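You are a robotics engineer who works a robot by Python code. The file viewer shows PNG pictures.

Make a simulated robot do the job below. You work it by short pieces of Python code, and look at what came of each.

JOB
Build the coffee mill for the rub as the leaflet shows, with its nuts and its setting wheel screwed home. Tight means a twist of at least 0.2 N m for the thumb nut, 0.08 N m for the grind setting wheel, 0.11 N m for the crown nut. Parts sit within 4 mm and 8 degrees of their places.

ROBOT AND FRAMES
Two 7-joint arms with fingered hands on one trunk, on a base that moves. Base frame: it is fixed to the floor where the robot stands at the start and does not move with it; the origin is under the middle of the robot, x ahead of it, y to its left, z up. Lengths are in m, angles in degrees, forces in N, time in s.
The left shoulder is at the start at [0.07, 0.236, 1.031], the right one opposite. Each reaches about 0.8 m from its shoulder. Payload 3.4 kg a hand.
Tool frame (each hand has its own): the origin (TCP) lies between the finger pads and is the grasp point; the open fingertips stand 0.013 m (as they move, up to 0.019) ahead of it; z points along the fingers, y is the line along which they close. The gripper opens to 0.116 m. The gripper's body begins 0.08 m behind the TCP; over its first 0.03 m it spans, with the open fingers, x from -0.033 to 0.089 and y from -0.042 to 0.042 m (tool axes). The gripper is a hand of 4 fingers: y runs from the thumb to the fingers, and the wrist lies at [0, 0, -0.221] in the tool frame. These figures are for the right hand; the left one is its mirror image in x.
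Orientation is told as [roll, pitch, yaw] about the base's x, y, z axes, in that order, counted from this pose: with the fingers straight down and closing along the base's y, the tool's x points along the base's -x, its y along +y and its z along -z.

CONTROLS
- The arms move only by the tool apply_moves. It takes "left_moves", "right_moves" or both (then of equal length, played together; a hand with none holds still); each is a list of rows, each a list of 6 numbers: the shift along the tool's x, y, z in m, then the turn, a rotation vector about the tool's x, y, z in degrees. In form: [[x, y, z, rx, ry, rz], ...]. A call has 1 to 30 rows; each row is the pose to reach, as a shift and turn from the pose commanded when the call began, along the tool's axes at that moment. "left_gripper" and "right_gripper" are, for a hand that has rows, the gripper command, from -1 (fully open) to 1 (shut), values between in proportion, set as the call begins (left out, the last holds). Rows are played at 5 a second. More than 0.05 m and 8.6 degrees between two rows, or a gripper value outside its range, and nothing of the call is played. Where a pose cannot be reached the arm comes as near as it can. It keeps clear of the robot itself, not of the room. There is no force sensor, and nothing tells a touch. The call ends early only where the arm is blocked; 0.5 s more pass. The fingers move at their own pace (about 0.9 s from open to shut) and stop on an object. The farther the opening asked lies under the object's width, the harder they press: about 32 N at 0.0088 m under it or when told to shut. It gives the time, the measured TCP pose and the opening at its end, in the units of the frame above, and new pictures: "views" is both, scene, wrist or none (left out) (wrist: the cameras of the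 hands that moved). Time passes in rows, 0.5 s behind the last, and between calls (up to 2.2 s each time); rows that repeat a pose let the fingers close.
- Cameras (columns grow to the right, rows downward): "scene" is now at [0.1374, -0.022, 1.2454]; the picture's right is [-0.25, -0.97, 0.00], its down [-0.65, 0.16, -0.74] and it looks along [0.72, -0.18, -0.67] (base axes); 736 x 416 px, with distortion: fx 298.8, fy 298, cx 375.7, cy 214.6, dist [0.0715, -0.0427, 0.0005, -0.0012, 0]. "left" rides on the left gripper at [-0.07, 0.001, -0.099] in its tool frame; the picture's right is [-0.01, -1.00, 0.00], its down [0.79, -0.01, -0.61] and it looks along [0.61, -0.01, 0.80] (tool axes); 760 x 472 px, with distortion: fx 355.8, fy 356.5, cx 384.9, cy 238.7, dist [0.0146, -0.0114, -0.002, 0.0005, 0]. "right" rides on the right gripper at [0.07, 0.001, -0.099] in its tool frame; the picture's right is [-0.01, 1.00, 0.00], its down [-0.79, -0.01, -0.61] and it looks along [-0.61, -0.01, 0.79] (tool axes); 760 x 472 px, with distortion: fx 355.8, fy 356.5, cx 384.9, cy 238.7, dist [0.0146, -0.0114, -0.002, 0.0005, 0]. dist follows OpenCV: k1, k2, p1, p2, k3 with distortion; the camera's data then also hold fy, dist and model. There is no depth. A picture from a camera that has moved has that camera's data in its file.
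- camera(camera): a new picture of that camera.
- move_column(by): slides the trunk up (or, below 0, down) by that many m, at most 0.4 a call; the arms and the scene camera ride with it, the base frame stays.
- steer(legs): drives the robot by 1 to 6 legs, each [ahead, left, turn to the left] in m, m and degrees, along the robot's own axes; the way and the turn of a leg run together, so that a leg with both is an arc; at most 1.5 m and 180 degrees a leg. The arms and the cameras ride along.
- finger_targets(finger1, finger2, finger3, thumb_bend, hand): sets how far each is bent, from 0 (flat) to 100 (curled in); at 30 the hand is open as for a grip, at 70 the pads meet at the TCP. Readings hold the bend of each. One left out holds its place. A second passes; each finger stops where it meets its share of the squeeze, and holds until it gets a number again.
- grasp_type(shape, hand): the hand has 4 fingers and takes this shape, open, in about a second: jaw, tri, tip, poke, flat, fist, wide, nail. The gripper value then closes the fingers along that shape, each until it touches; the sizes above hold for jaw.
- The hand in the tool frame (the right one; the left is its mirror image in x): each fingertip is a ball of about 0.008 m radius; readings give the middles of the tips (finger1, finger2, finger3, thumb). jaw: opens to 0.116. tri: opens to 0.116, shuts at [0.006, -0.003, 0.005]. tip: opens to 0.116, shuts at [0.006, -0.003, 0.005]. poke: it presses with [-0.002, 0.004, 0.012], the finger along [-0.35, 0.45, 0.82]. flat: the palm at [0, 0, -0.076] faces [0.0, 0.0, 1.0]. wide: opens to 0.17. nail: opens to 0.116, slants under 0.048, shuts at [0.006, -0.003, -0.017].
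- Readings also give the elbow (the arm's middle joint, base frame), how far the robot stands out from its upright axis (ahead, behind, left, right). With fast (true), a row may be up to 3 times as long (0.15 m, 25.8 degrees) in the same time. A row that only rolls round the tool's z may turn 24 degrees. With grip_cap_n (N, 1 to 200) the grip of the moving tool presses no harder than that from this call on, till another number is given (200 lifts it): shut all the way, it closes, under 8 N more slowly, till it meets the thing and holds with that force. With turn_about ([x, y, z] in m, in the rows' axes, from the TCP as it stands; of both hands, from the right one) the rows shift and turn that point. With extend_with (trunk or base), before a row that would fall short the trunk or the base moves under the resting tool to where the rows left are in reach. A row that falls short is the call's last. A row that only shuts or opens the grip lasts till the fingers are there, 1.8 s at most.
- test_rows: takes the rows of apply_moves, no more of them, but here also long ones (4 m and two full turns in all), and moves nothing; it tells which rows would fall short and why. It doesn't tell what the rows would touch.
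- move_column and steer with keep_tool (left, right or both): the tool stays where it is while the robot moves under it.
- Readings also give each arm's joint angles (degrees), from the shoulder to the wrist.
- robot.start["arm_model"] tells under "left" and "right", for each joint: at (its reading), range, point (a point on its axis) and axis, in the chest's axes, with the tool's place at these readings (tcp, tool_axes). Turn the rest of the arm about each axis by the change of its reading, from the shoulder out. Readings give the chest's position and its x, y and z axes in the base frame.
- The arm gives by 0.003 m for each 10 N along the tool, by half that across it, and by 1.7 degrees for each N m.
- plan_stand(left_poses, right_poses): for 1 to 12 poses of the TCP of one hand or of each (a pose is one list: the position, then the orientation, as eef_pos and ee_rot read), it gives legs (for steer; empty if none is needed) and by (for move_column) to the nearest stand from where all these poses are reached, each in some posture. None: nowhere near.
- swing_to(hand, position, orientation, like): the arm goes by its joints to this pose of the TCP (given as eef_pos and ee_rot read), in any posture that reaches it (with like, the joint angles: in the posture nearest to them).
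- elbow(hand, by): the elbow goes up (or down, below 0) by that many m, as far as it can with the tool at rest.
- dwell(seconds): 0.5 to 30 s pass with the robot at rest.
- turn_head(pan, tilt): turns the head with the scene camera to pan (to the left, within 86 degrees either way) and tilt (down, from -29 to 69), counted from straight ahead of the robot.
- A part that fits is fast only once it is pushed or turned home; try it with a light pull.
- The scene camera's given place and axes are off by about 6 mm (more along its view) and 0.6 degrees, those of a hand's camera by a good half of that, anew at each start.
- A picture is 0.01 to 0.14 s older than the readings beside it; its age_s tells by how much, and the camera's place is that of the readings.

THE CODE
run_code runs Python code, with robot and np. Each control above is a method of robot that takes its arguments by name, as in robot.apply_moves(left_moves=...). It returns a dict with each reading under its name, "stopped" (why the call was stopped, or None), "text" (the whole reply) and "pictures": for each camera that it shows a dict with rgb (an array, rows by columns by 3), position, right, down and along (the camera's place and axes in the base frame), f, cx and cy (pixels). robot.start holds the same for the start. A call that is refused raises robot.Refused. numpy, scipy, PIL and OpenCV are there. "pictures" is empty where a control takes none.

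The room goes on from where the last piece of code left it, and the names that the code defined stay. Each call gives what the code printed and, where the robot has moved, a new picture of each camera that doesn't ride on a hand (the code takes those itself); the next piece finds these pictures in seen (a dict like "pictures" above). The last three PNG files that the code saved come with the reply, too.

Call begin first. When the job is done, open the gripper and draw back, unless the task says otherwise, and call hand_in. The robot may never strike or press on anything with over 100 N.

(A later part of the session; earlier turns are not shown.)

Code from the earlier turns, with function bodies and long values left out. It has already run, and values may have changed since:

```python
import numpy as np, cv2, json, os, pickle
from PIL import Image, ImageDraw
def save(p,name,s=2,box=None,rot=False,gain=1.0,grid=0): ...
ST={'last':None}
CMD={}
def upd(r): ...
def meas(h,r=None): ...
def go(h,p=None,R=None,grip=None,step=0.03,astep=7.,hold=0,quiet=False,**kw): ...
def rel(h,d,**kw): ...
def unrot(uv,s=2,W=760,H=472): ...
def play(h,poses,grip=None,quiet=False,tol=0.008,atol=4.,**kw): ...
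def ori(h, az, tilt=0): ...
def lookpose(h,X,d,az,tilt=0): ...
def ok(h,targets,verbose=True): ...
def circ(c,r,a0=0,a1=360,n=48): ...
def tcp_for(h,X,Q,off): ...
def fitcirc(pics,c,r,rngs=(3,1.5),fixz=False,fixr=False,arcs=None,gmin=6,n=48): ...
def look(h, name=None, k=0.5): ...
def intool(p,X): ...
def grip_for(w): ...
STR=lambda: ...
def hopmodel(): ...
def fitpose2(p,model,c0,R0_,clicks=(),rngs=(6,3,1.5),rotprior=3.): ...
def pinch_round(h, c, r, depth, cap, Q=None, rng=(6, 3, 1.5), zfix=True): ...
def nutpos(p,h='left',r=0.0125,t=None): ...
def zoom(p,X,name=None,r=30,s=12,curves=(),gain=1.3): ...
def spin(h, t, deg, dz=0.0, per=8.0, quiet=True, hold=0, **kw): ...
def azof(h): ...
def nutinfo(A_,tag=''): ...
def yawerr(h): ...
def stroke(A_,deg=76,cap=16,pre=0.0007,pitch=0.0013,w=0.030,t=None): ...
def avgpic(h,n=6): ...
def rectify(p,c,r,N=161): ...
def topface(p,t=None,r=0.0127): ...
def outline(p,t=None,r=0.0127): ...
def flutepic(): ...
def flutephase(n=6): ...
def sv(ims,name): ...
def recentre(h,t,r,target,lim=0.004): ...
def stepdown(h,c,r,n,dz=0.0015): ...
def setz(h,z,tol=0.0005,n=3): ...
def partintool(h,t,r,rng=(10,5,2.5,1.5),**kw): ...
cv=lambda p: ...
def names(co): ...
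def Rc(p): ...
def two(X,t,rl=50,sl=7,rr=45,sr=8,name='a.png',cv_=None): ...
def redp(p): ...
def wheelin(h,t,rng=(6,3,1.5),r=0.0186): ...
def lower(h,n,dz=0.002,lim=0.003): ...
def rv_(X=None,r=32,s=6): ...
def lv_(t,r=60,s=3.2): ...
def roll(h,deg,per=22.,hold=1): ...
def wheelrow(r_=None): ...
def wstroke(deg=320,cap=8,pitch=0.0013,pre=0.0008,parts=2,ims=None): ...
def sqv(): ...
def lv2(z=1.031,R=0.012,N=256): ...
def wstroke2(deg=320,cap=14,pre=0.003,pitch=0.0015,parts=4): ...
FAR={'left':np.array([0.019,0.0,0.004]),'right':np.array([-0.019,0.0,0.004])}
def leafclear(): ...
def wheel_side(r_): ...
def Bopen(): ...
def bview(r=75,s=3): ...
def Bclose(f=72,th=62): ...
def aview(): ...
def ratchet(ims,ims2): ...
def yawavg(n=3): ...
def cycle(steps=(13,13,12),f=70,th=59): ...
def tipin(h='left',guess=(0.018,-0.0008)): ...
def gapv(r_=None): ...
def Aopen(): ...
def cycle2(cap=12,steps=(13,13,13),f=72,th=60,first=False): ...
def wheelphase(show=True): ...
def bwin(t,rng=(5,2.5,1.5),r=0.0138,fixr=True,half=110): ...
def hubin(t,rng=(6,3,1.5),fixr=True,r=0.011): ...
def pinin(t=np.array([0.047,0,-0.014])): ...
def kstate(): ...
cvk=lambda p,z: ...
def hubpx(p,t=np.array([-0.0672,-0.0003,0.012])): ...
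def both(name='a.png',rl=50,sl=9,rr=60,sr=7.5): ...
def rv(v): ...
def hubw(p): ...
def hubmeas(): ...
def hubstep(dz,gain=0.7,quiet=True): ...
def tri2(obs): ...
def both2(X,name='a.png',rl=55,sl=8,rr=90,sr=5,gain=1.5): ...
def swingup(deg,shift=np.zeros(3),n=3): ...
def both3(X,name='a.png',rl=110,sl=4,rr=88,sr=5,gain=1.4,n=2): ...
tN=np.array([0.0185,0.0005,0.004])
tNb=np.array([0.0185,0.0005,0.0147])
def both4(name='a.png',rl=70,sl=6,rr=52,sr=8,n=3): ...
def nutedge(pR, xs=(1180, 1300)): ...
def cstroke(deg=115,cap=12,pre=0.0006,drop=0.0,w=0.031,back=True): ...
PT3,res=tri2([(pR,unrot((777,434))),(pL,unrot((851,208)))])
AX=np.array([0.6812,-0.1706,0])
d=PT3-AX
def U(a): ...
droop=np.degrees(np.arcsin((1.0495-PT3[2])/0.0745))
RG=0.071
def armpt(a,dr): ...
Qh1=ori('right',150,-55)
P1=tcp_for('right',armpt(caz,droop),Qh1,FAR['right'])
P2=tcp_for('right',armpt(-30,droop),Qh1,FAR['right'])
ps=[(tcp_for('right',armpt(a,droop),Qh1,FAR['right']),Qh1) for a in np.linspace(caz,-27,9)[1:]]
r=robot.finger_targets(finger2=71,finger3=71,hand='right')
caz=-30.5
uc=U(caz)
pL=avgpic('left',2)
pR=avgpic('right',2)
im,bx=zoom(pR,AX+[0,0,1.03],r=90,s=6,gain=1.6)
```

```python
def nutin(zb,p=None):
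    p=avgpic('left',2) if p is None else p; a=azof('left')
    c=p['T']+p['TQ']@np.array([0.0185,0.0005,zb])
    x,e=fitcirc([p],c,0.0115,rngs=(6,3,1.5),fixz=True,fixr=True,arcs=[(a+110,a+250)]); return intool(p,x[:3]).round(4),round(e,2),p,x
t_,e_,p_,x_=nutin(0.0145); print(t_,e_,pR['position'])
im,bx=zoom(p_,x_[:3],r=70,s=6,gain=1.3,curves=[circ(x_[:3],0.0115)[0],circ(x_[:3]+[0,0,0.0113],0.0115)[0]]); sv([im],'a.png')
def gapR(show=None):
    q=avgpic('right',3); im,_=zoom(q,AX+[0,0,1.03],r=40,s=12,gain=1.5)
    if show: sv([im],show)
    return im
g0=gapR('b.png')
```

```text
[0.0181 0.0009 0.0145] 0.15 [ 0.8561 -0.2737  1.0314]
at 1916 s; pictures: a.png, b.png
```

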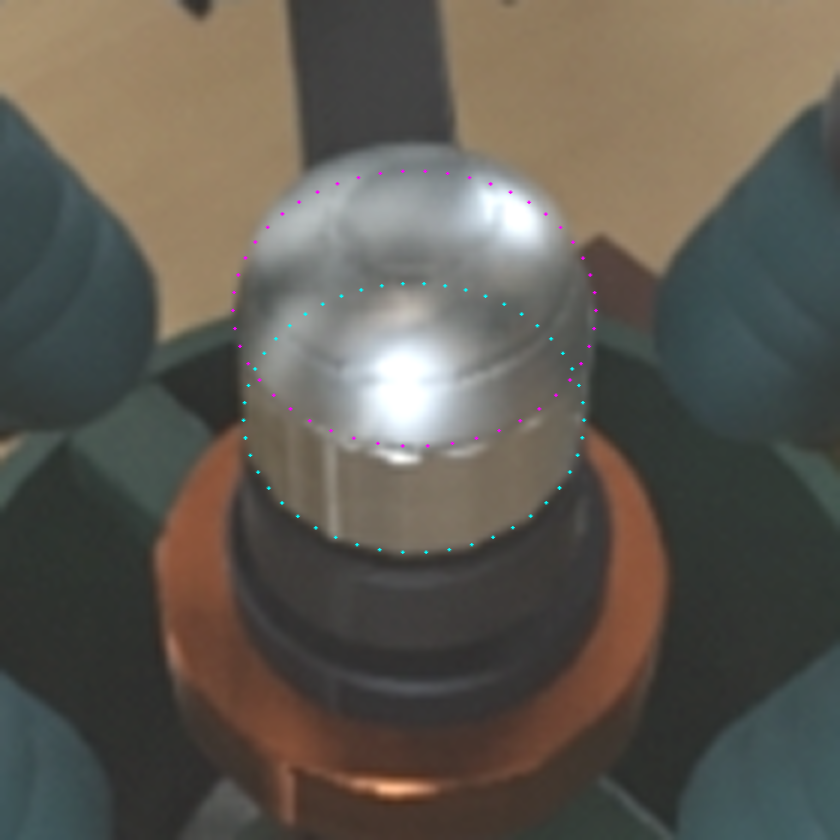

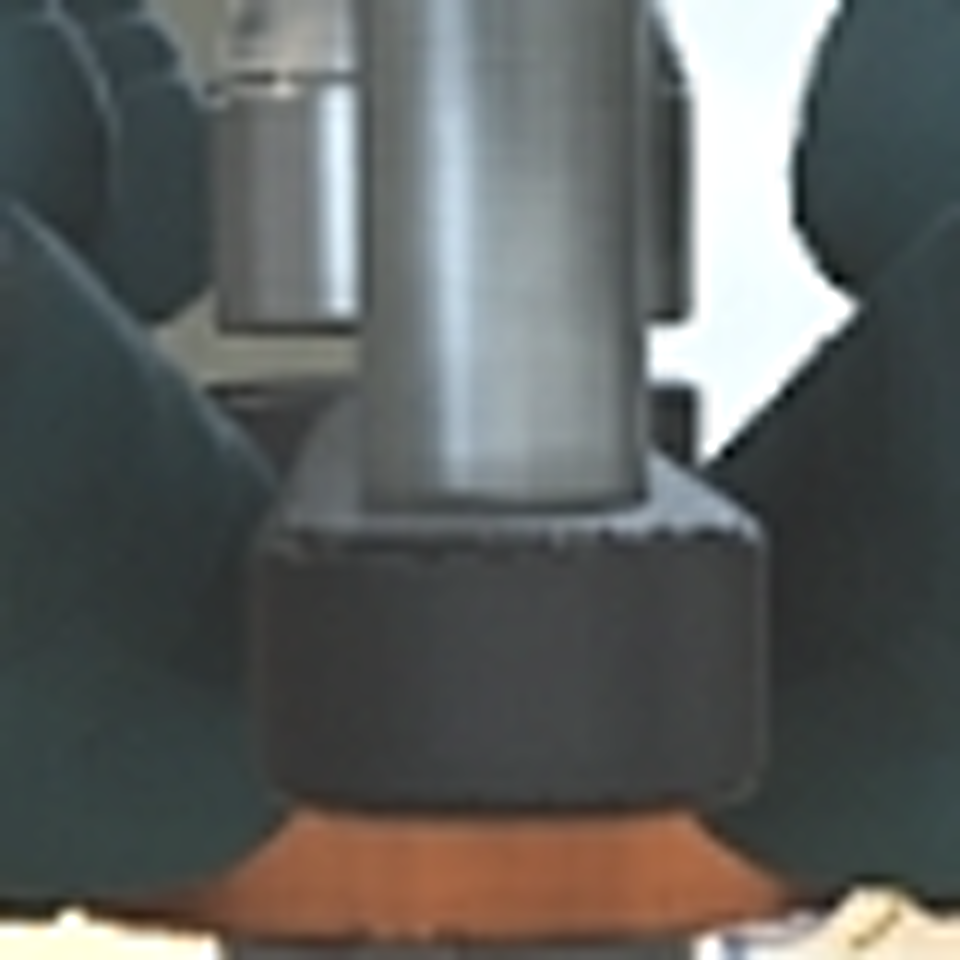

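```python
swingup(1.8,n=1)
def gapmm(q=None):
    q=avgpic('right',3) if q is None else q
    im,_=zoom(q,AX+[0,0,1.03],r=40,s=12,gain=1.0); g=im.astype(float).mean(2)
    best=0
    for c in range(600,720,8):
        col=g[250:450,c:c+8].mean(1)
        if col[0]<120 and col[-1]<120: best=max(best,(col>130).sum())
    return round(best/21.,2)
def nutedge(q): return gapmm(q)
print(gapmm())
for k in range(3): cstroke(deg=110,drop=0.0001)
print(nutin(0.015)[:2],ST['last']['right_fingertips'])
g1=gapR('b.png')
```

```text
t=1916.3 right pos=[ 0.7563 -0.2138  1.016 ] rot=[0.1, -45.4, 149.9] err_mm=[ 0.5 -0.1 -2.2] erot=[ 0.1  0.2 -0. ] w=0.0723 bend=[45.0, 66.0, 66.0, 45.0] J=[95.7, 15.2, -115.2, 78.6, -31.8, 74.6, -15.8] stop=None
3.24
twist -0.04 Nm j7 -0.1 [-0.  -0.4 -0.3] [71.0, 64.0, 65.0, 72.0] 2.81 1.0499 [ 0.7 -0.6 -0.7]
twist -0.05 Nm j7 -0.1 [ 0.2 -2.8 -1.9] [71.0, 64.0, 65.0, 70.0] 2.43 1.0498 [ 0.7 -0.6 -0.7]
twist -0.13 Nm j7 0.0 [ 1.7 -3.  -0.8] [71.0, 63.0, 65.0, 71.0] 2.1 1.0497 [-0.5  0.2 -0.2]
(array([0.0188, 0.0006, 0.015 ]), np.float64(0.23)) [[0.0187, 0.0442, 0.0044], [-0.0192, 0.0115, 0.0061], [-0.0195, -0.0121, 0.0066], [0.019, -0.0439, 0.0051]]
at 1948 s; pictures: scene, b.png
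```

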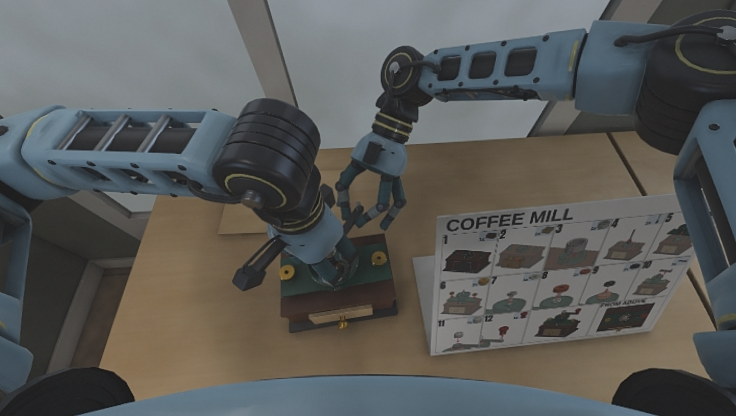

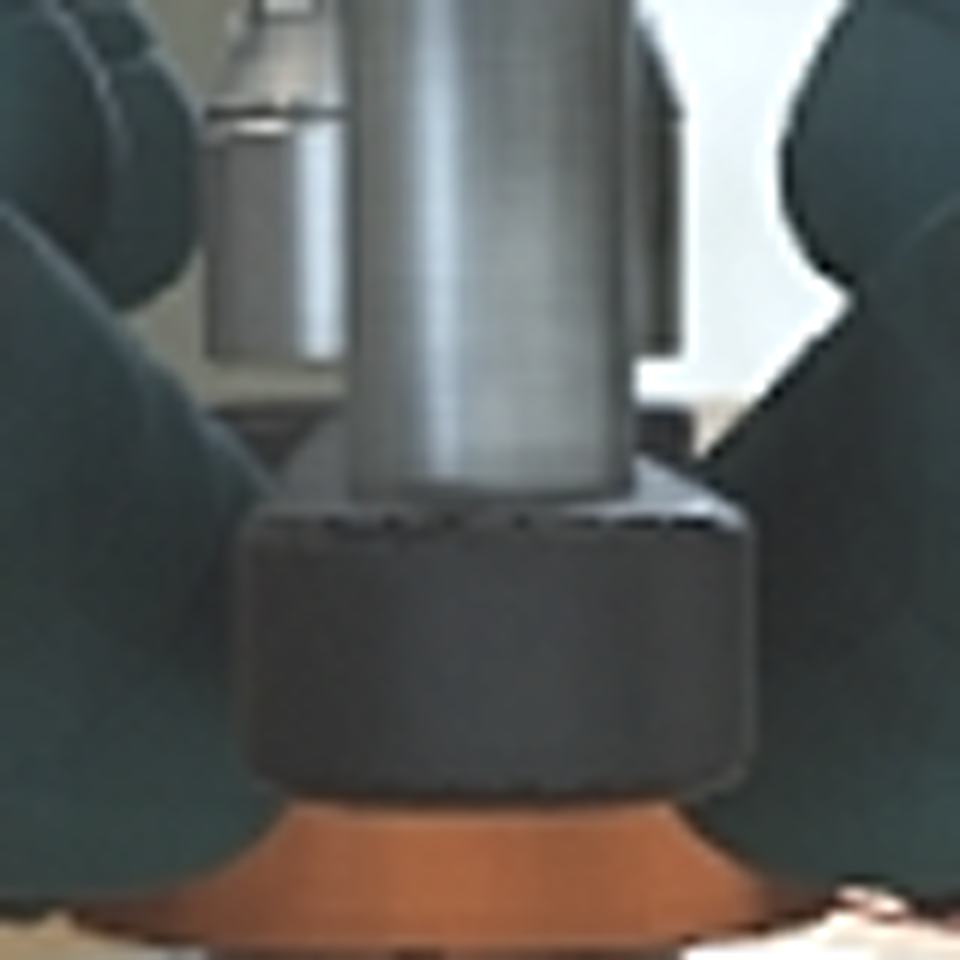

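```python
spin('left',tNb,10,dz=-0.0018,hold=1,quiet=False)
for k in range(8):
    cstroke(deg=62,pre=0.0004,drop=0.00008)
print(nutin(0.0142)[:2],ST['last']['right_fingertips'])
g1=gapR('b.png')
```

```text
t=1948.7 left pos=[ 0.6663 -0.1635  1.048 ] rot=[0.1, -0.1, 155.3] err_mm=[ 1.4 -2.4  0.1] erot=[-0.   0.1  0.3] w=0.0329 bend=[59.0, 60.0, 59.0, 59.0] J=[79.0, 37.5, -80.2, 138.1, -93.7, 98.4, 164.7] stop=None
twist -0.05 Nm j7 -0.1 [ 0.1 -2.2 -0. ] [71.0, 64.0, 65.0, 70.0] 5.57 1.0478 [-0.5  0.2 -0.2]
twist -0.13 Nm j7 -0.1 [ 0.7 -2.3 -1.4] [71.0, 64.0, 65.0, 72.0] 6.05 1.0477 [ 0.7  0.3 -0.9]
twist -0.03 Nm j7 -0.1 [ 1.7 -1.3 -1. ] [71.0, 63.0, 65.0, 70.0] 5.52 1.0477 [ 0.5  0.1 -1.1]
twist -0.07 Nm j7 0.0 [ 0.2 -2.5 -1.3] [72.0, 63.0, 65.0, 72.0] 6.1 1.0476 [ 0.6  0.3 -0.9]
twist -0.08 Nm j7 -0.1 [ 0.5 -1.5 -1.8] [71.0, 63.0, 65.0, 72.0] 5.52 1.0475 [ 0.6  0.2 -0.9]
twist -0.14 Nm j7 -0.1 [ 1.  -0.9 -0.1] [72.0, 64.0, 65.0, 71.0] 5.62 1.0474 [ 0.6  0.2 -0.9]
twist -0.05 Nm j7 0.0 [ 0.1 -1.6  0.2] [71.0, 63.0, 66.0, 72.0] 5.19 1.0473 [ 0.5  0.2 -0.9]
twist -0.01 Nm j7 -0.1 [ 1.2 -1.8 -0.6] [71.0, 63.0, 65.0, 72.0] 5.67 1.0473 [ 0.5  0.3 -0.9]
(array([0.0177, 0.0022, 0.0142]), np.float64(0.13)) [[0.0187, 0.0442, 0.0044], [-0.0192, 0.0115, 0.0061], [-0.0195, -0.0121, 0.0066], [0.019, -0.0439, 0.0051]]
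at 2018 s; pictures: scene, b.png
```

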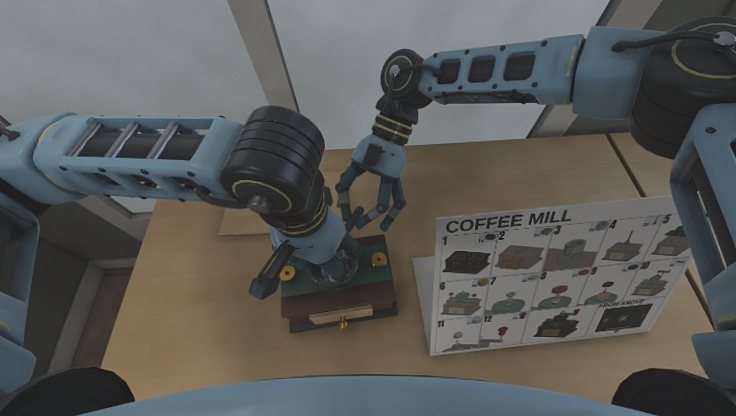

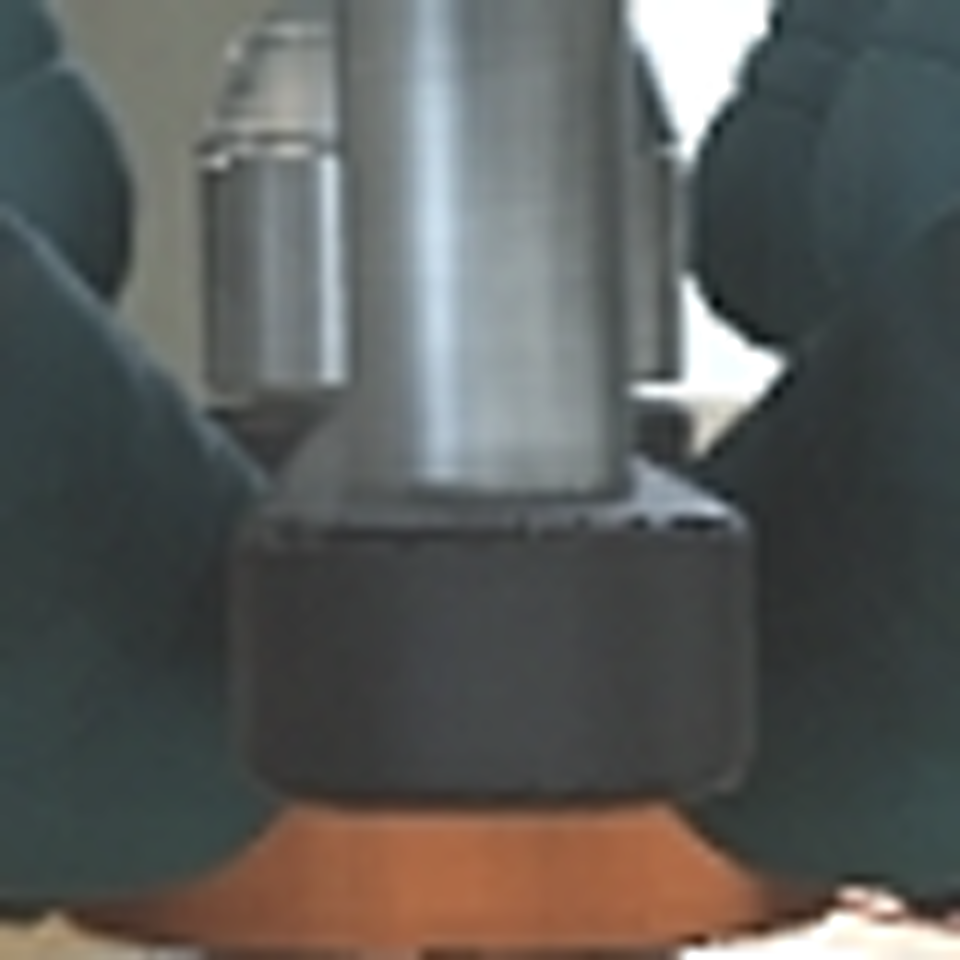

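```python
rel('left',CMD['left'][1]@np.array([-0.0004,0.0008,0])+[0,0,-0.002],hold=1,quiet=True)
def nutedge(q): return ''
ims=[]
for k in range(4):
    cstroke(deg=50,pre=0.0003,drop=0.0001); ims.append(gapR()[200:600,150:800])
print(nutin(0.0125)[:2],ST['last']['right_fingertips'])
Image.fromarray(np.vstack([np.hstack(ims[:2]),np.hstack(ims[2:])])).save('b.png')
```

```text
twist -0.02 Nm j7 0.0 [ 0.  -1.2 -0.5] [71.0, 64.0, 65.0, 72.0]  1.0452 [ 0.6  0.3 -0.9]
twist 0.06 Nm j7 -0.1 [ 1.4 -3.3 -1.2] [71.0, 64.0, 65.0, 73.0]  1.0451 [1.3 0.1 0.1]
twist -0.04 Nm j7 -0.1 [ 1.9 -2.6 -1. ] [70.0, 64.0, 65.0, 70.0]  1.045 [ 0.7  0.2 -0.5]
twist -0.02 Nm j7 -0.1 [ 0.6 -3.2 -0.9] [71.0, 65.0, 64.0, 70.0]  1.0449 [ 1.2 -0.1  0.2]
(array([0.0203, 0.0003, 0.0125]), np.float64(0.16)) [[0.0187, 0.0442, 0.0044], [-0.0195, 0.0125, 0.0065], [-0.0195, -0.0121, 0.0066], [0.019, -0.0439, 0.0051]]
at 2056 s; pictures: scene, b.png
```

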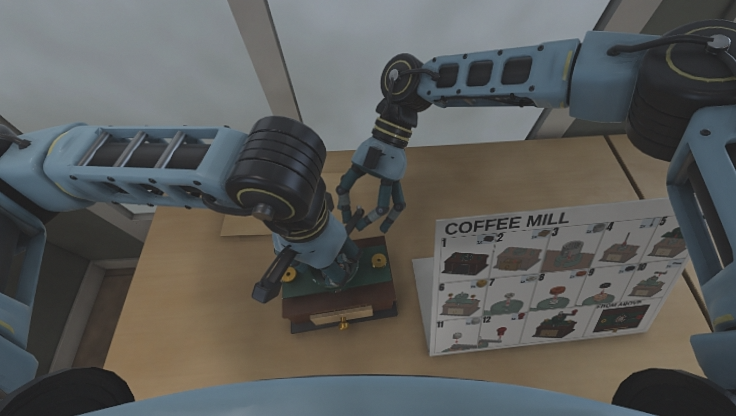

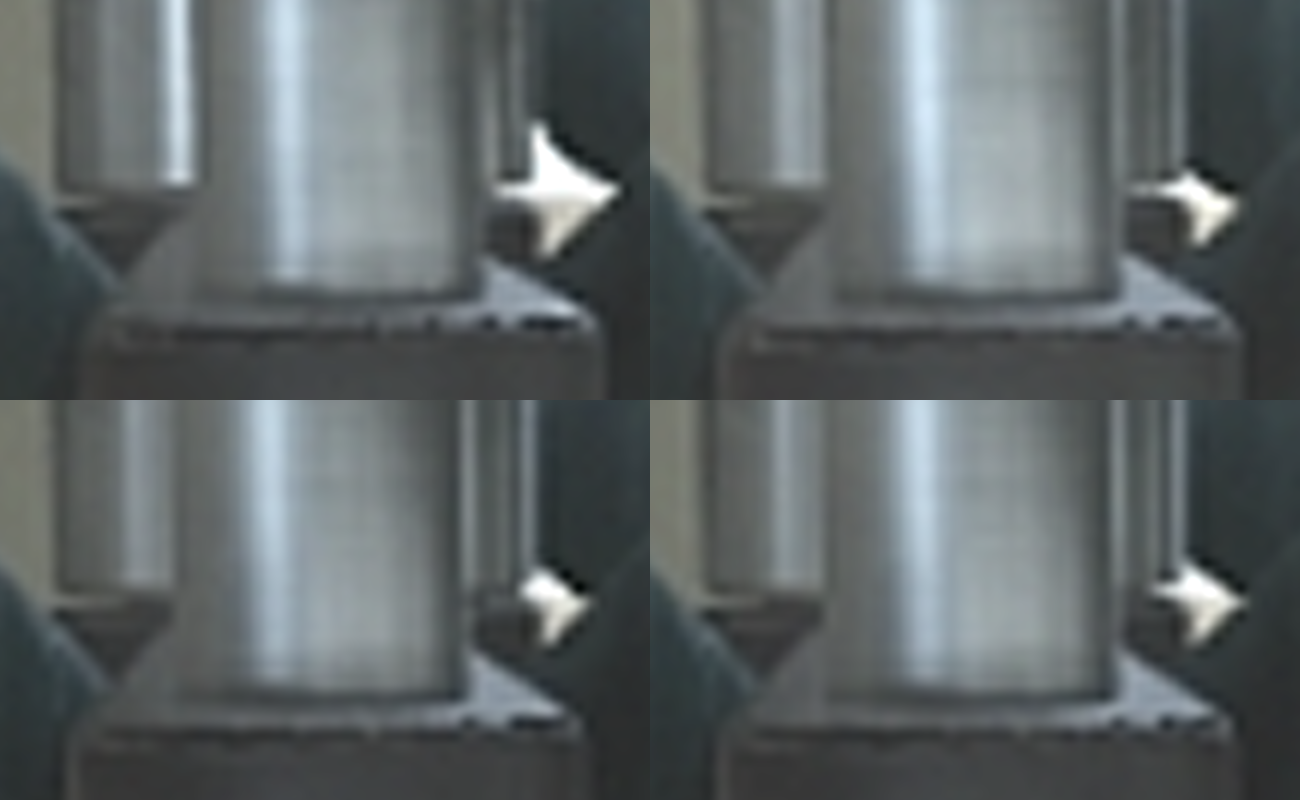

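```python
rel('left',CMD['left'][1]@np.array([0.0007,0.0,0]),hold=1,quiet=True)
def tstroke(deg=45,cap=16,pre=0.0003,w=0.033,pics=None):
    go('left',grip=1,hold=3,grip_cap_n=cap,quiet=True); pa=look('left',k=0)
    spin('left',tNb,-deg,dz=-pre,hold=1,per=5)
    y1=yawerr('left')[0]; j1=ST['last']['left_joint angles'][6]; e=(meas('left')[0]-CMD['left'][0])*1000; b=ST['last']['left_bend']; pb=look('left',k=0)
    er=((meas('right')[0]-CMD['right'][0])*1000).round(1); fr=ST['last']['right_fingertips'][1:3]
    go('left',grip=grip_for(w),hold=3,quiet=True)
    y0=yawerr('left')[0]; j0=ST['last']['left_joint angles'][6]
    spin('left',tNb,deg,dz=pre,hold=1)
    print(f'twist {(y1-y0)/1.7:.2f} Nm j7 {j1-j0:.1f}',e.round(1),b,er,fr)
    if pics: sv([zoom(q,q['T']+q['TQ']@tN,r=80,s=5,gain=1.3)[0] for q in (pa,pb)],pics)
    return (y1-y0)/1.7,j1-j0
for k in range(3):
    tw,dj=tstroke(pics='a.png')
    if tw>0.1 or dj>0.25: break
print(nutin(0.0127)[:2]); g=gapR('b.png')
```

```text
twist 0.16 Nm j7 0.1 [ 1.9 -6.3 -0.8] [71.0, 65.0, 65.0, 71.0] [ 0.4 -1.6 -1. ] [[-0.0195, 0.0125, 0.0065], [-0.0195, -0.0121, 0.0066]]
(array([0.0193, 0.001 , 0.0127]), np.float64(0.17))
at 2067 s; pictures: scene, a.png, b.png
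```

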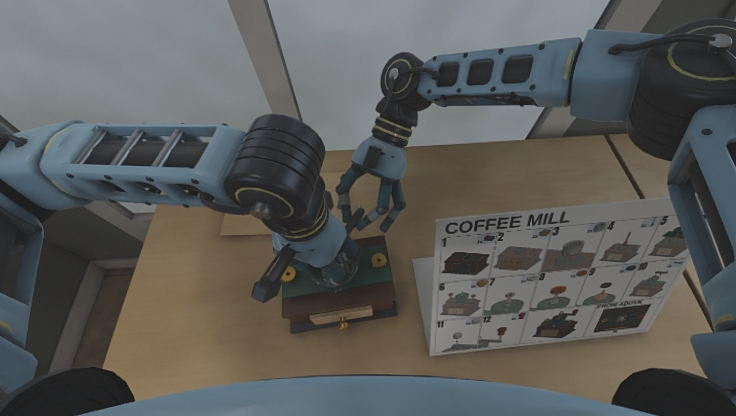

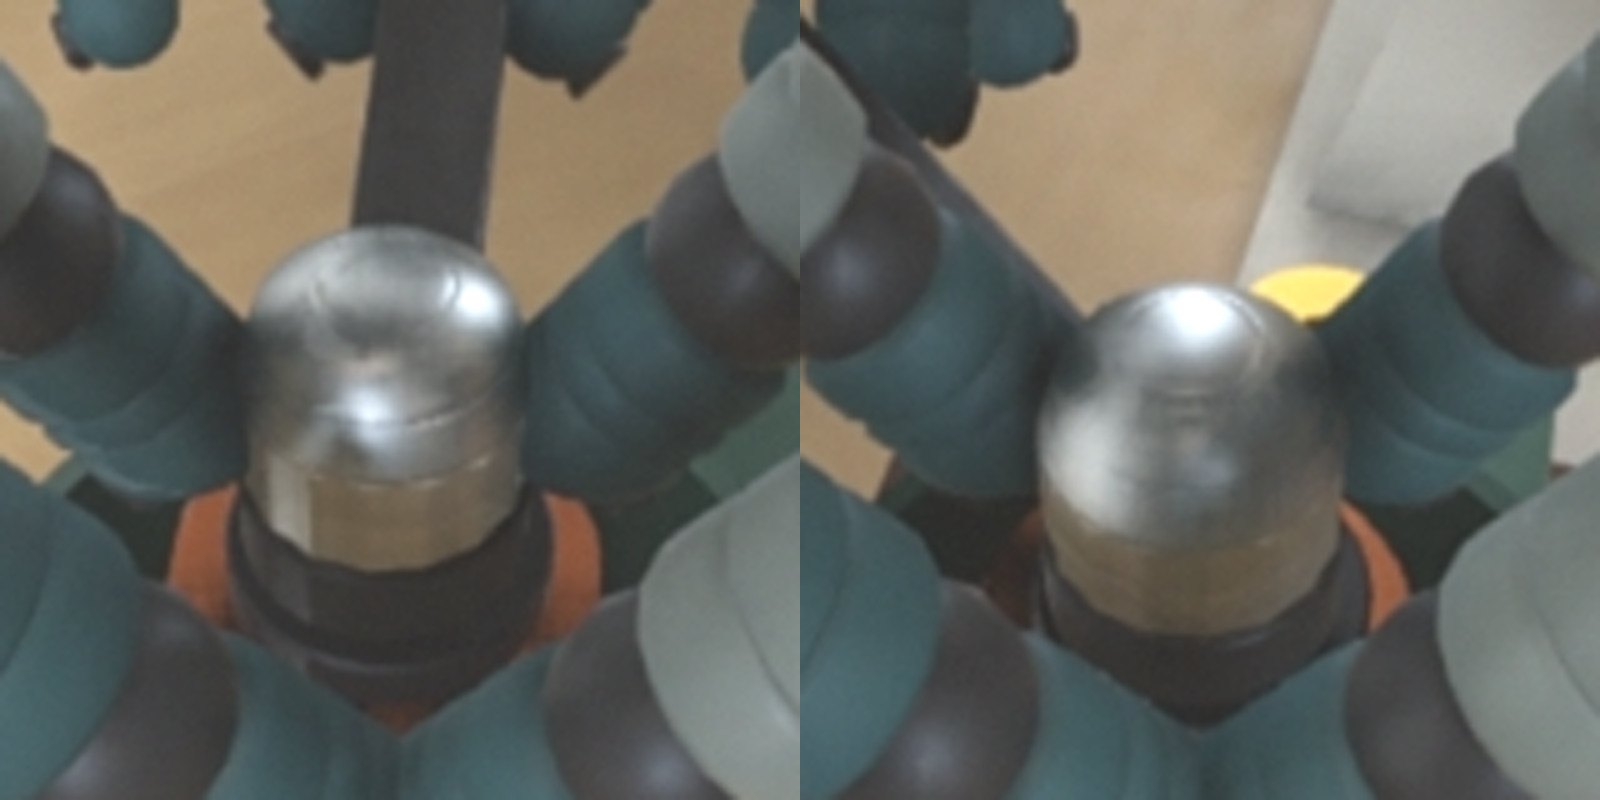

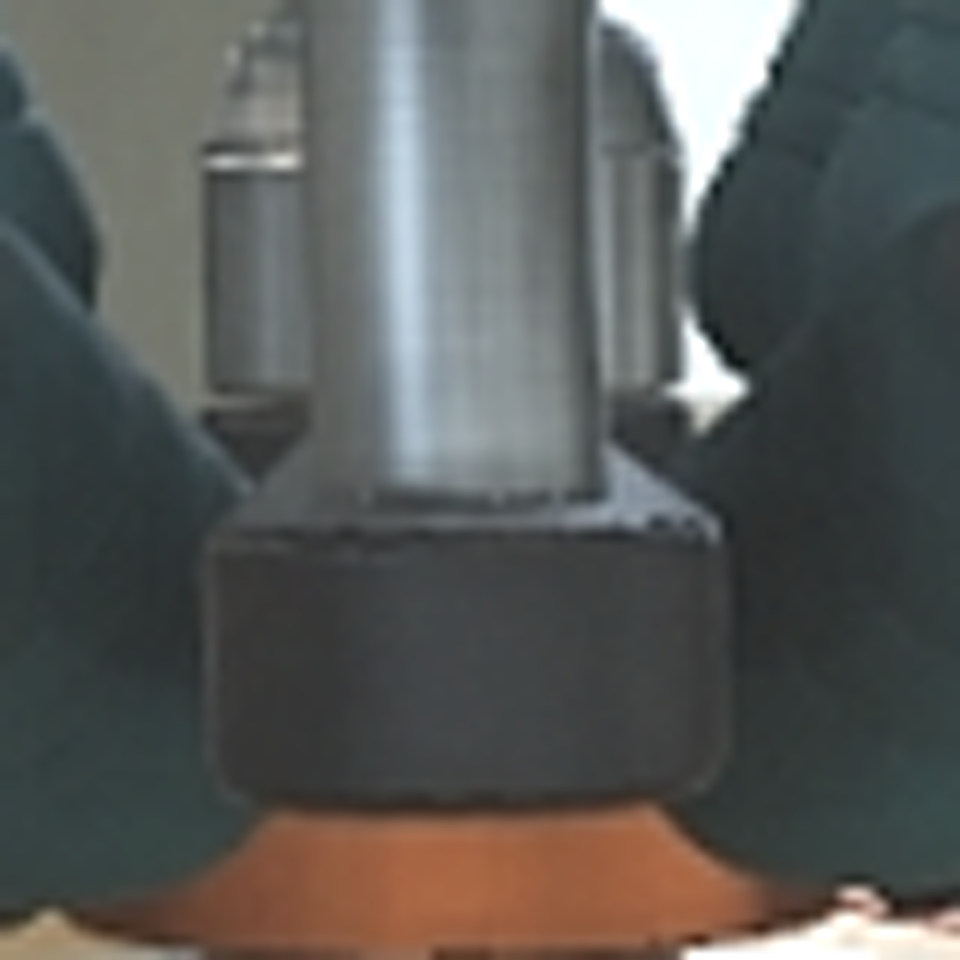

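```python
def firm(cap=27,steps=4,dd=6,w=0.033):
    yf0=yawerr('left')[0]; 
    go('left',grip=1,hold=4,grip_cap_n=cap,quiet=True); pa=look('left',k=0); print('closed',round(yawerr('left')[0]-yf0,2),ST['last']['left_bend'])
    ys=[]
    for k in range(steps):
        spin('left',tNb,-dd,hold=1,per=3); y=yawerr('left')[0]; ys.append(y)
        print(round(y-yf0,2),((meas('left')[0]-CMD['left'][0])*1000).round(1),((meas('right')[0]-CMD['right'][0])*1000).round(1),ST['last']['right_fingertips'][1:3],nutin(0.0127,look('left',k=0))[:2])
    j1=ST['last']['left_joint angles'][6]; pb=avgpic('left',2)
    go('left',grip=grip_for(w),hold=3,quiet=True)
    y0=yawerr('left')[0]; j0=ST['last']['left_joint angles'][6]; pc=avgpic('left',2)
    print(f'twist {(ys[-1]-y0)/1.7:.2f} Nm; j7 {j1-j0:.1f}; free before {yf0:.2f} after {y0:.2f}')
    spin('left',tNb,dd*steps,hold=1)
    sv([zoom(q,q['T']+q['TQ']@tN,r=80,s=4,gain=1.3)[0] for q in (pa,pb,pc)],'a.png'); return pb,pc
pb,pc=firm(cap=27)
```

```text
closed -0.14 [71.0, 64.0, 65.0, 72.0]
-0.02 [ 0.3 -1.6 -0.8] [ 1.2  0.5 -0.8] [[-0.0195, 0.0125, 0.0065], [-0.0195, -0.0121, 0.0066]] (array([0.019 , 0.001 , 0.0127]), np.float64(0.16))
0.36 [ 1.1 -1.6 -0.7] [ 1.8 -0.  -0.9] [[-0.0195, 0.0125, 0.0065], [-0.0195, -0.0121, 0.0066]] (array([0.0189, 0.001 , 0.0127]), np.float64(0.14))
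0.44 [ 1.5 -1.2  0.1] [ 1.7 -0.1 -0.8] [[-0.0195, 0.0125, 0.0065], [-0.019, -0.0109, 0.0064]] (array([0.0189, 0.0009, 0.0127]), np.float64(0.18))
0.68 [ 0.9 -1.3 -1.3] [ 1.6 -0.3 -0.8] [[-0.0198, 0.0136, 0.0065], [-0.019, -0.0109, 0.0064]] (array([0.0189, 0.001 , 0.0127]), np.float64(0.17))
twist 0.38 Nm; j7 0.5; free before 0.32 after 0.36
at 2076 s; pictures: scene, a.png
```

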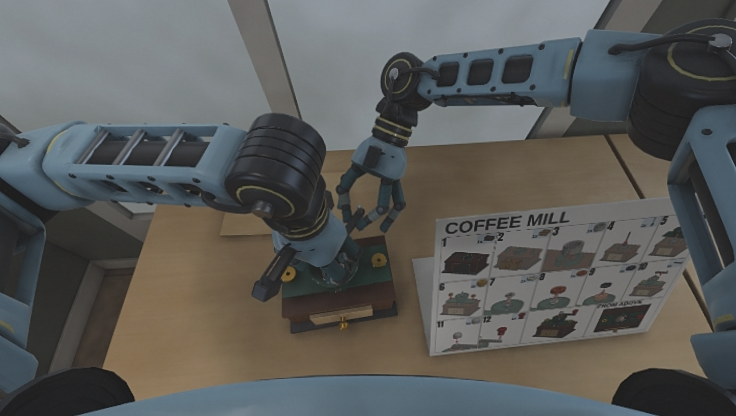

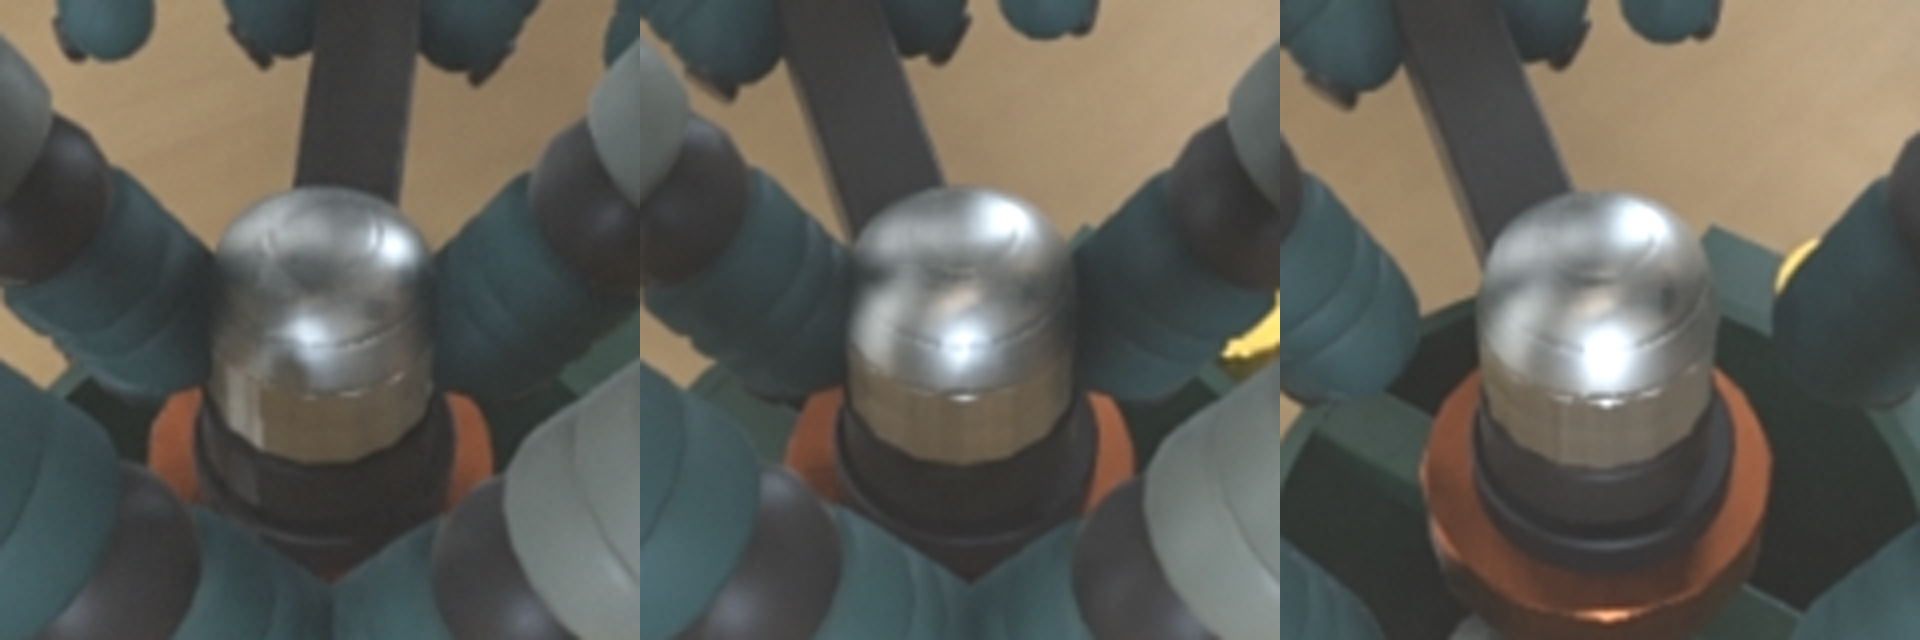

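```python
g0=gapR()
r=robot.finger_targets(finger2=62,finger3=62,hand='right'); upd(r); print(r['right_fingertips'])
upd(robot.dwell(seconds=1))
g1=gapR(); sv([g0,g1],'b.png'); print(meas('right')[0]-CMD['right'][0])
```

```text
[[0.0187, 0.0442, 0.0044], [-0.0191, 0.0199, 0.0055], [-0.0188, -0.0205, 0.0052], [0.019, -0.0439, 0.0051]]
[ 0.0002  0.0009 -0.0003]
at 2078 s; pictures: scene, b.png
```

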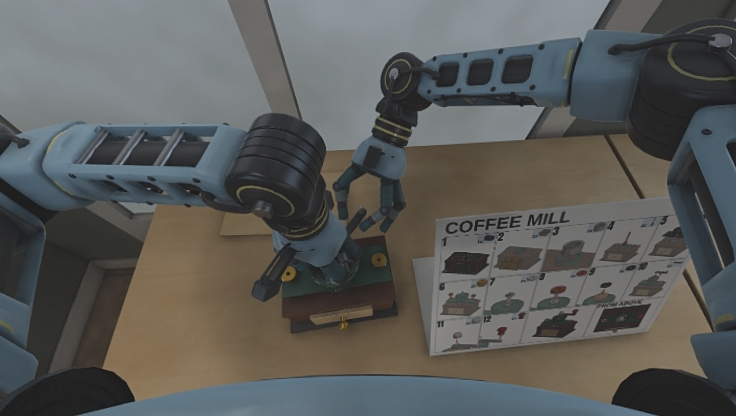

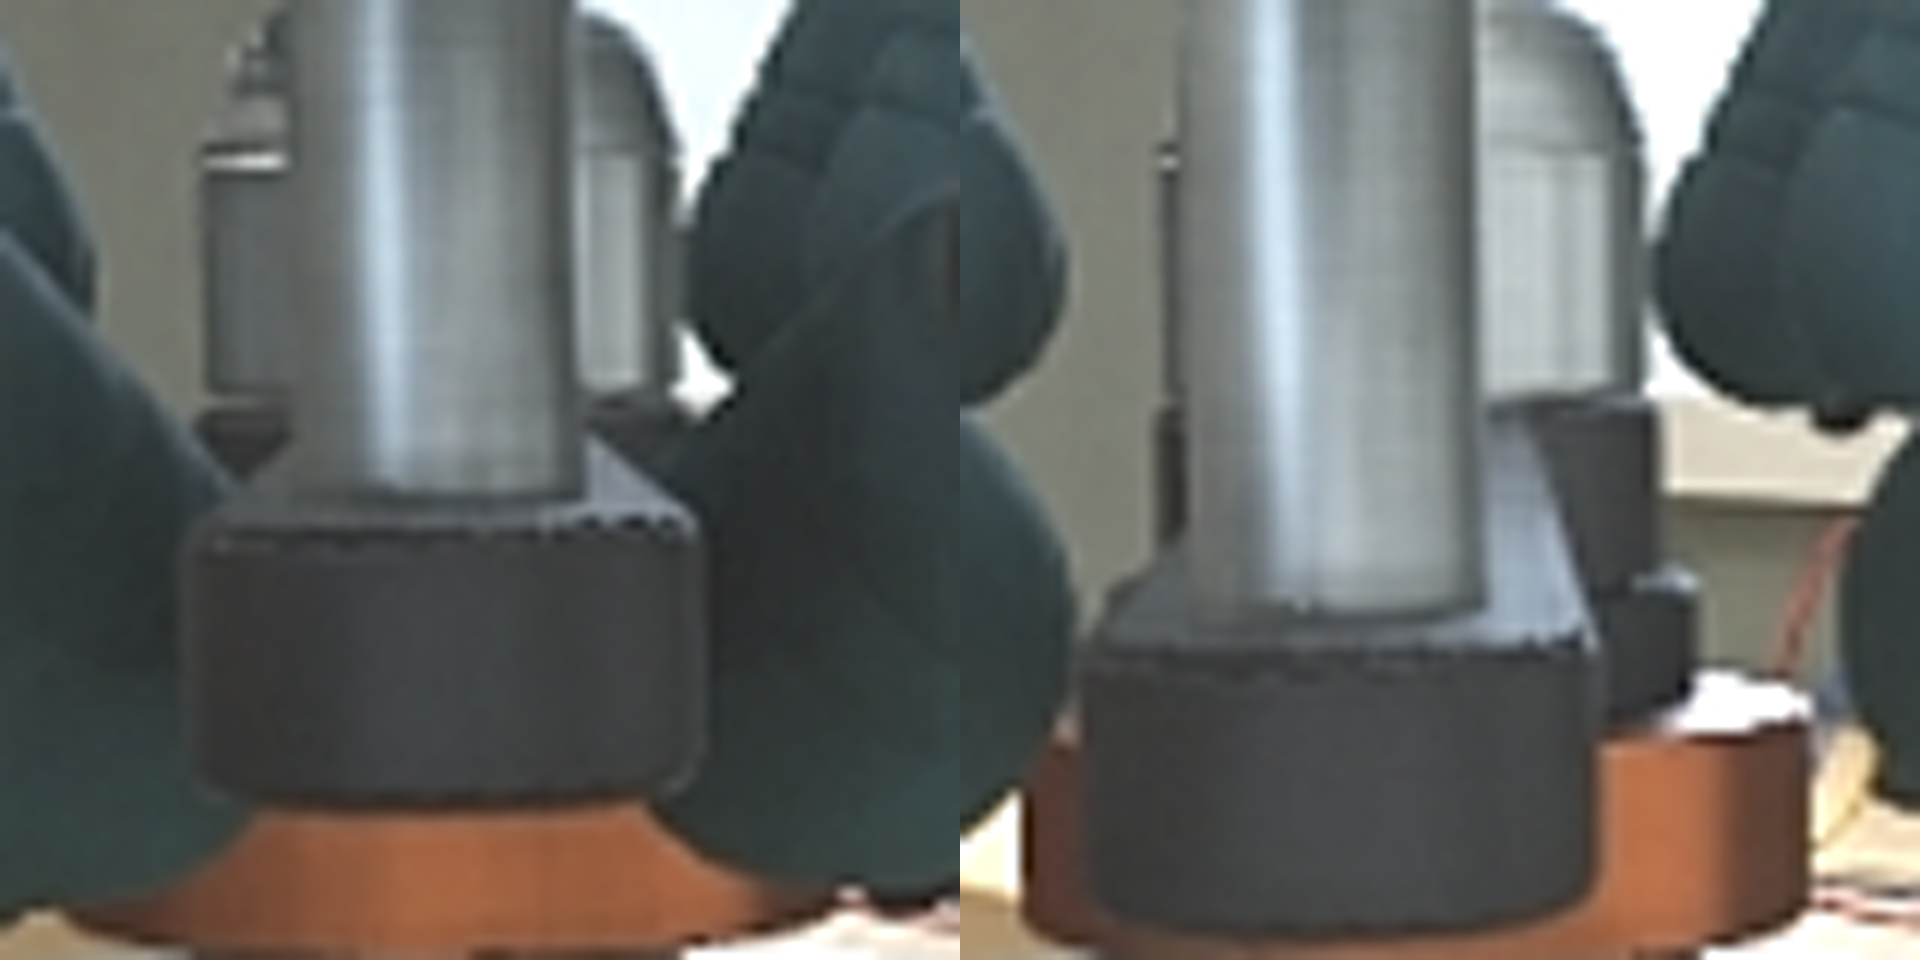

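```python
go('left',grip=grip_for(0.045),hold=1,quiet=True)
go('left',CMD['left'][0]+[0,0,0.045],step=0.01,quiet=True)
r=robot.finger_targets(finger2=45,finger3=45,hand='right'); upd(r)
PINX=AX+0.0875*U(-32)+[0,0,1.045]
OR=lookpose('right',PINX,0.205,150,-42); print(OR[0],ok('right',[OR]))
go('right',CMD['right'][0]+0.045*U(-30)+[0,0,0.005],step=0.01,quiet=True)
go('right',OR[0],OR[1],step=0.012,hold=1); leafclear()
pR=avgpic('right',3); save(pR,'r.png',rot=True,gain=1.3)
pL=avgpic('left',2); save(pL,'l.png',rot=True,gain=1.2)
```

```text
[ 0.8268 -0.2594  1.0549] True
t=2085.4 right pos=[ 0.8276 -0.26    1.0544] rot=[0.0, -41.9, 150.0] err_mm=[ 0.8 -0.6 -0.5] erot=[-0.  -0.1 -0. ] w=0.0723 bend=[45.0, 45.0, 45.0, 45.0] J=[97.6, 14.1, -115.5, 62.9, -31.9, 87.0, -22.7] stop=None
elbow [ 0.7251 -0.5164  1.3006] clear [0.196, 0.187, 0.15]
at 2085 s; pictures: scene, r.png, l.png
```

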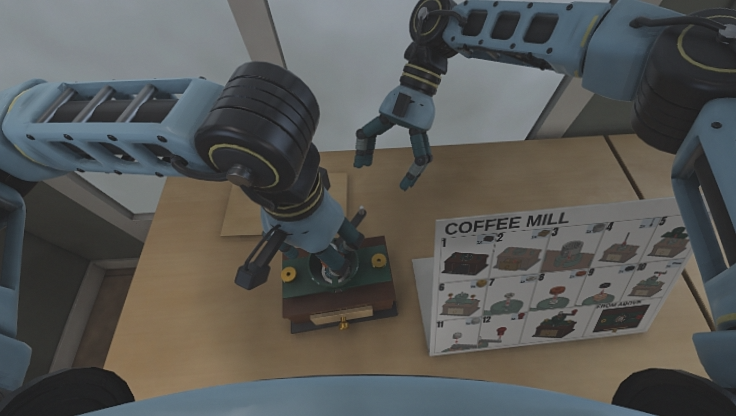

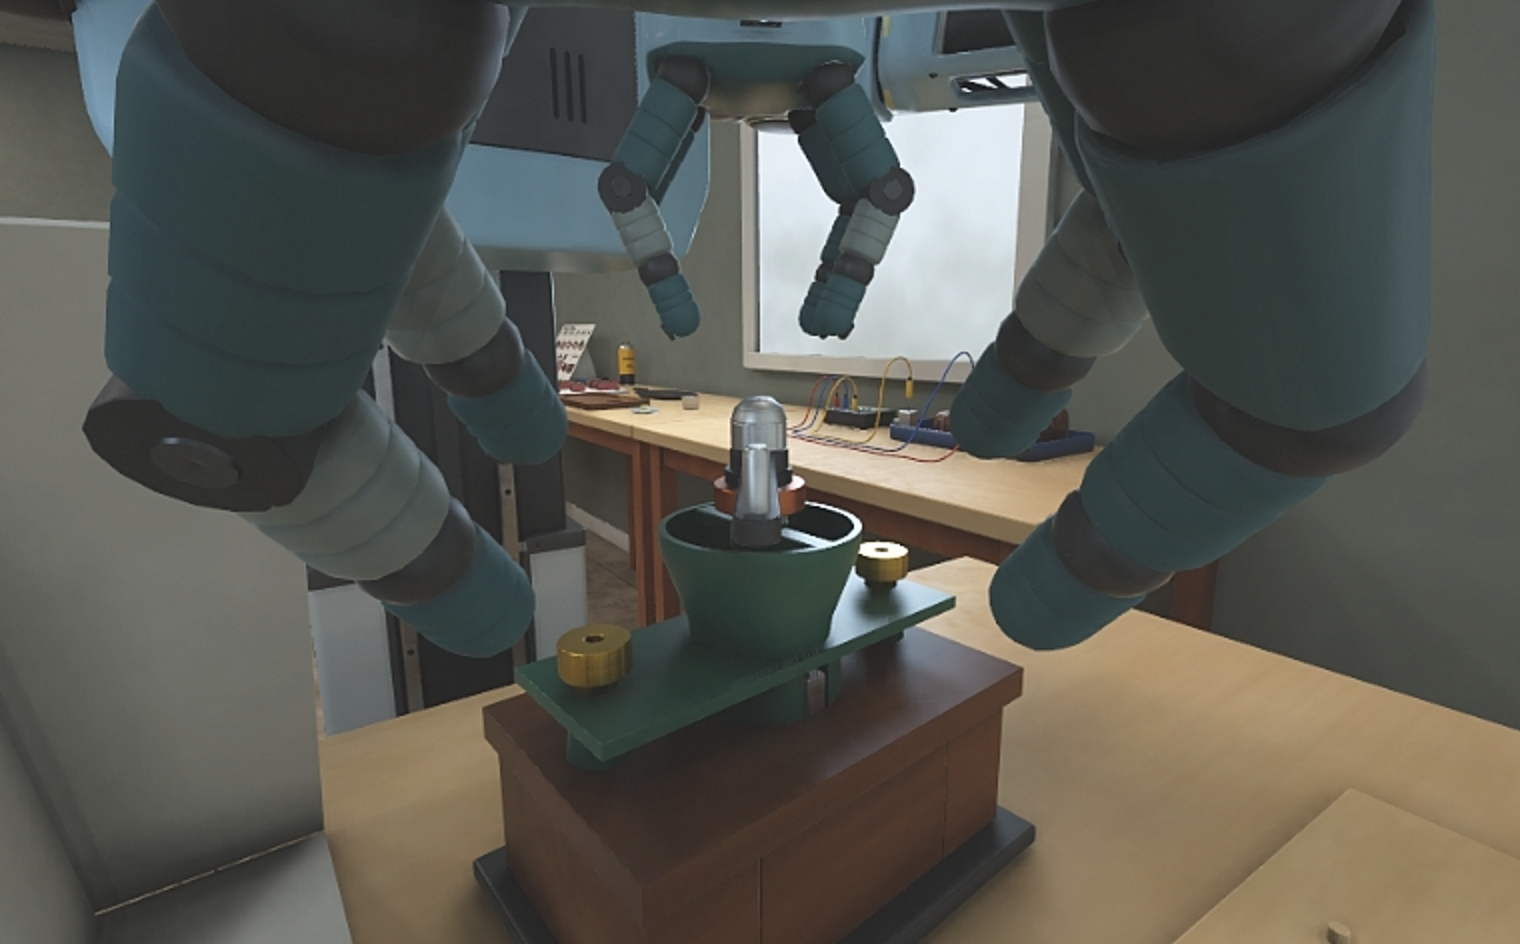

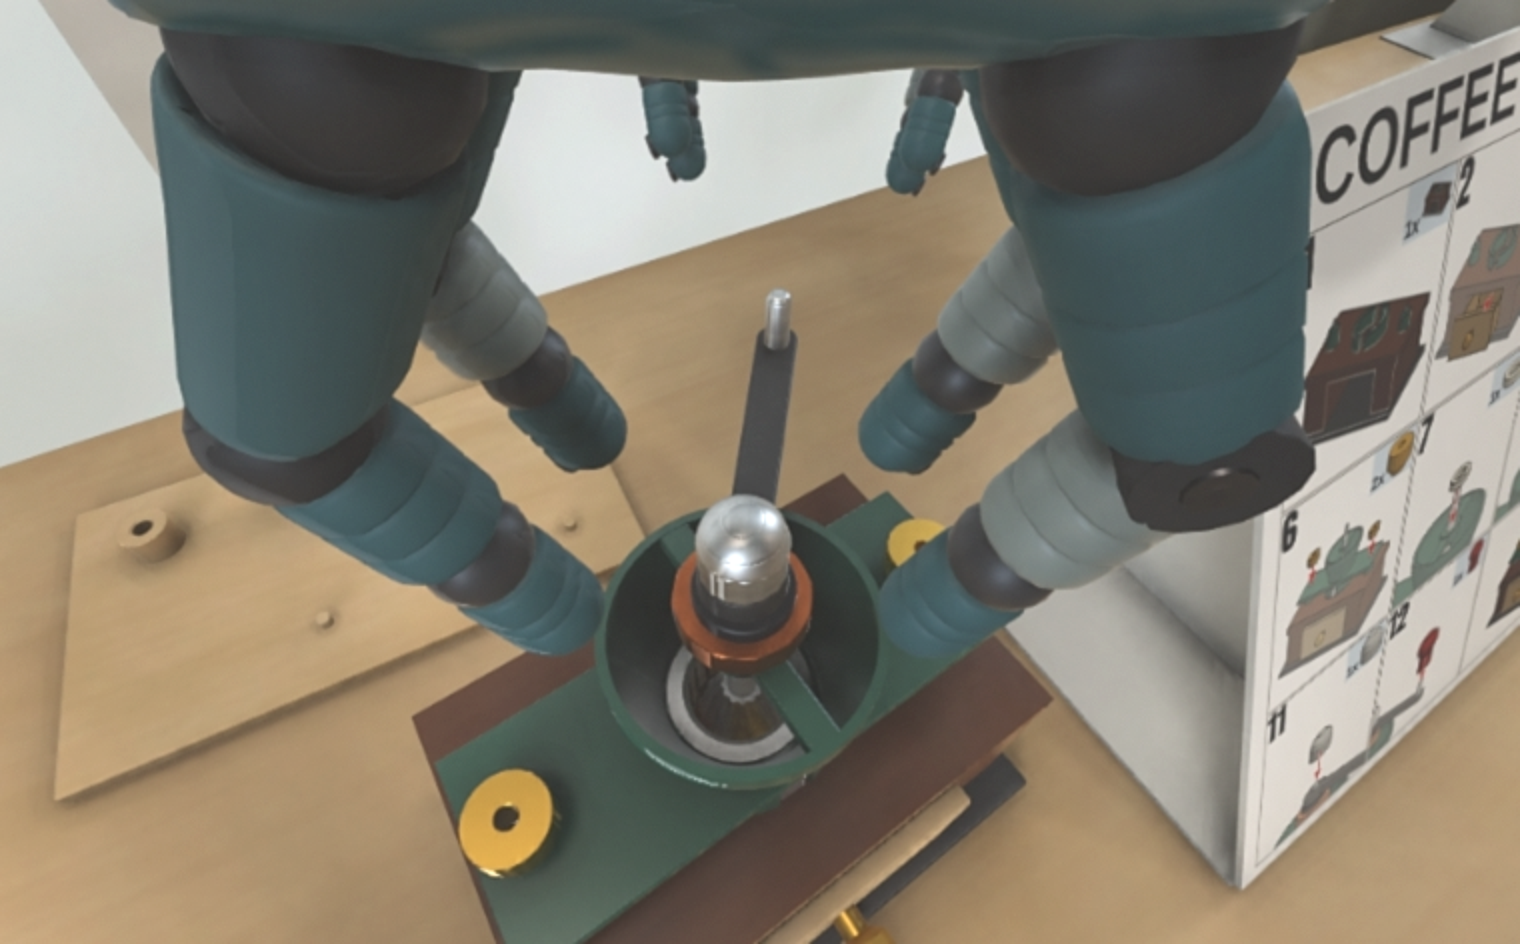

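```python
KN=np.array([0.926,-0.003,0.868])
OK_=lookpose('left',KN,0.18,-25,-25); print(OK_[0])
way=[(np.array([0.70,-0.08,1.12]),ori('left',-35,0)),(np.array([0.83,0.02,1.03]),ori('left',-30,-8)),(OK_[0]+[0,0,0.05],OK_[1]),OK_]
print(ok('left',way))
go('left',way[0][0],way[0][1],step=0.02,grip=grip_for(0.05),quiet=True)
go('left',way[1][0],way[1][1],step=0.025,hold=1)
pK0=avgpic('left',2)
go('left',way[2][0],way[2][1],step=0.02,quiet=True)
go('left',OK_[0]+[0,0,0.004],OK_[1],step=0.012,hold=1)
pK1=avgpic('left',3)
im,bx=zoom(pK1,KN,r=56,s=8,gain=1.3); im0,bx0=zoom(pK0,KN,r=45,s=10,gain=1.3); sv([im,im0],'a.png'); print(bx,bx0)
```

```text
[0.8764 0.0192 0.8903]
True
t=2089.8 left pos=[0.8294 0.0181 1.0283] rot=[-0.3, 8.1, 150.2] err_mm=[-0.6 -1.9 -1.7] erot=[ 0.2 -0.2  0.2] w=0.0493 bend=[53.0, 53.0, 53.0, 53.0] J=[71.2, 68.4, -74.3, 117.3, -99.7, 83.7, 107.9] stop=None
t=2092.9 left pos=[0.8769 0.0154 0.8937] rot=[0.6, 25.2, 155.3] err_mm=[ 0.5 -3.8 -0.6] erot=[-0.6  0.   0. ] w=0.0493 bend=[53.0, 53.0, 53.0, 53.0] J=[55.5, 66.4, -82.7, 107.8, -121.6, 47.6, 114.4] stop=None
(333, 176, 445, 288) (374, 129, 464, 219)
at 2093 s; pictures: scene, a.png
```

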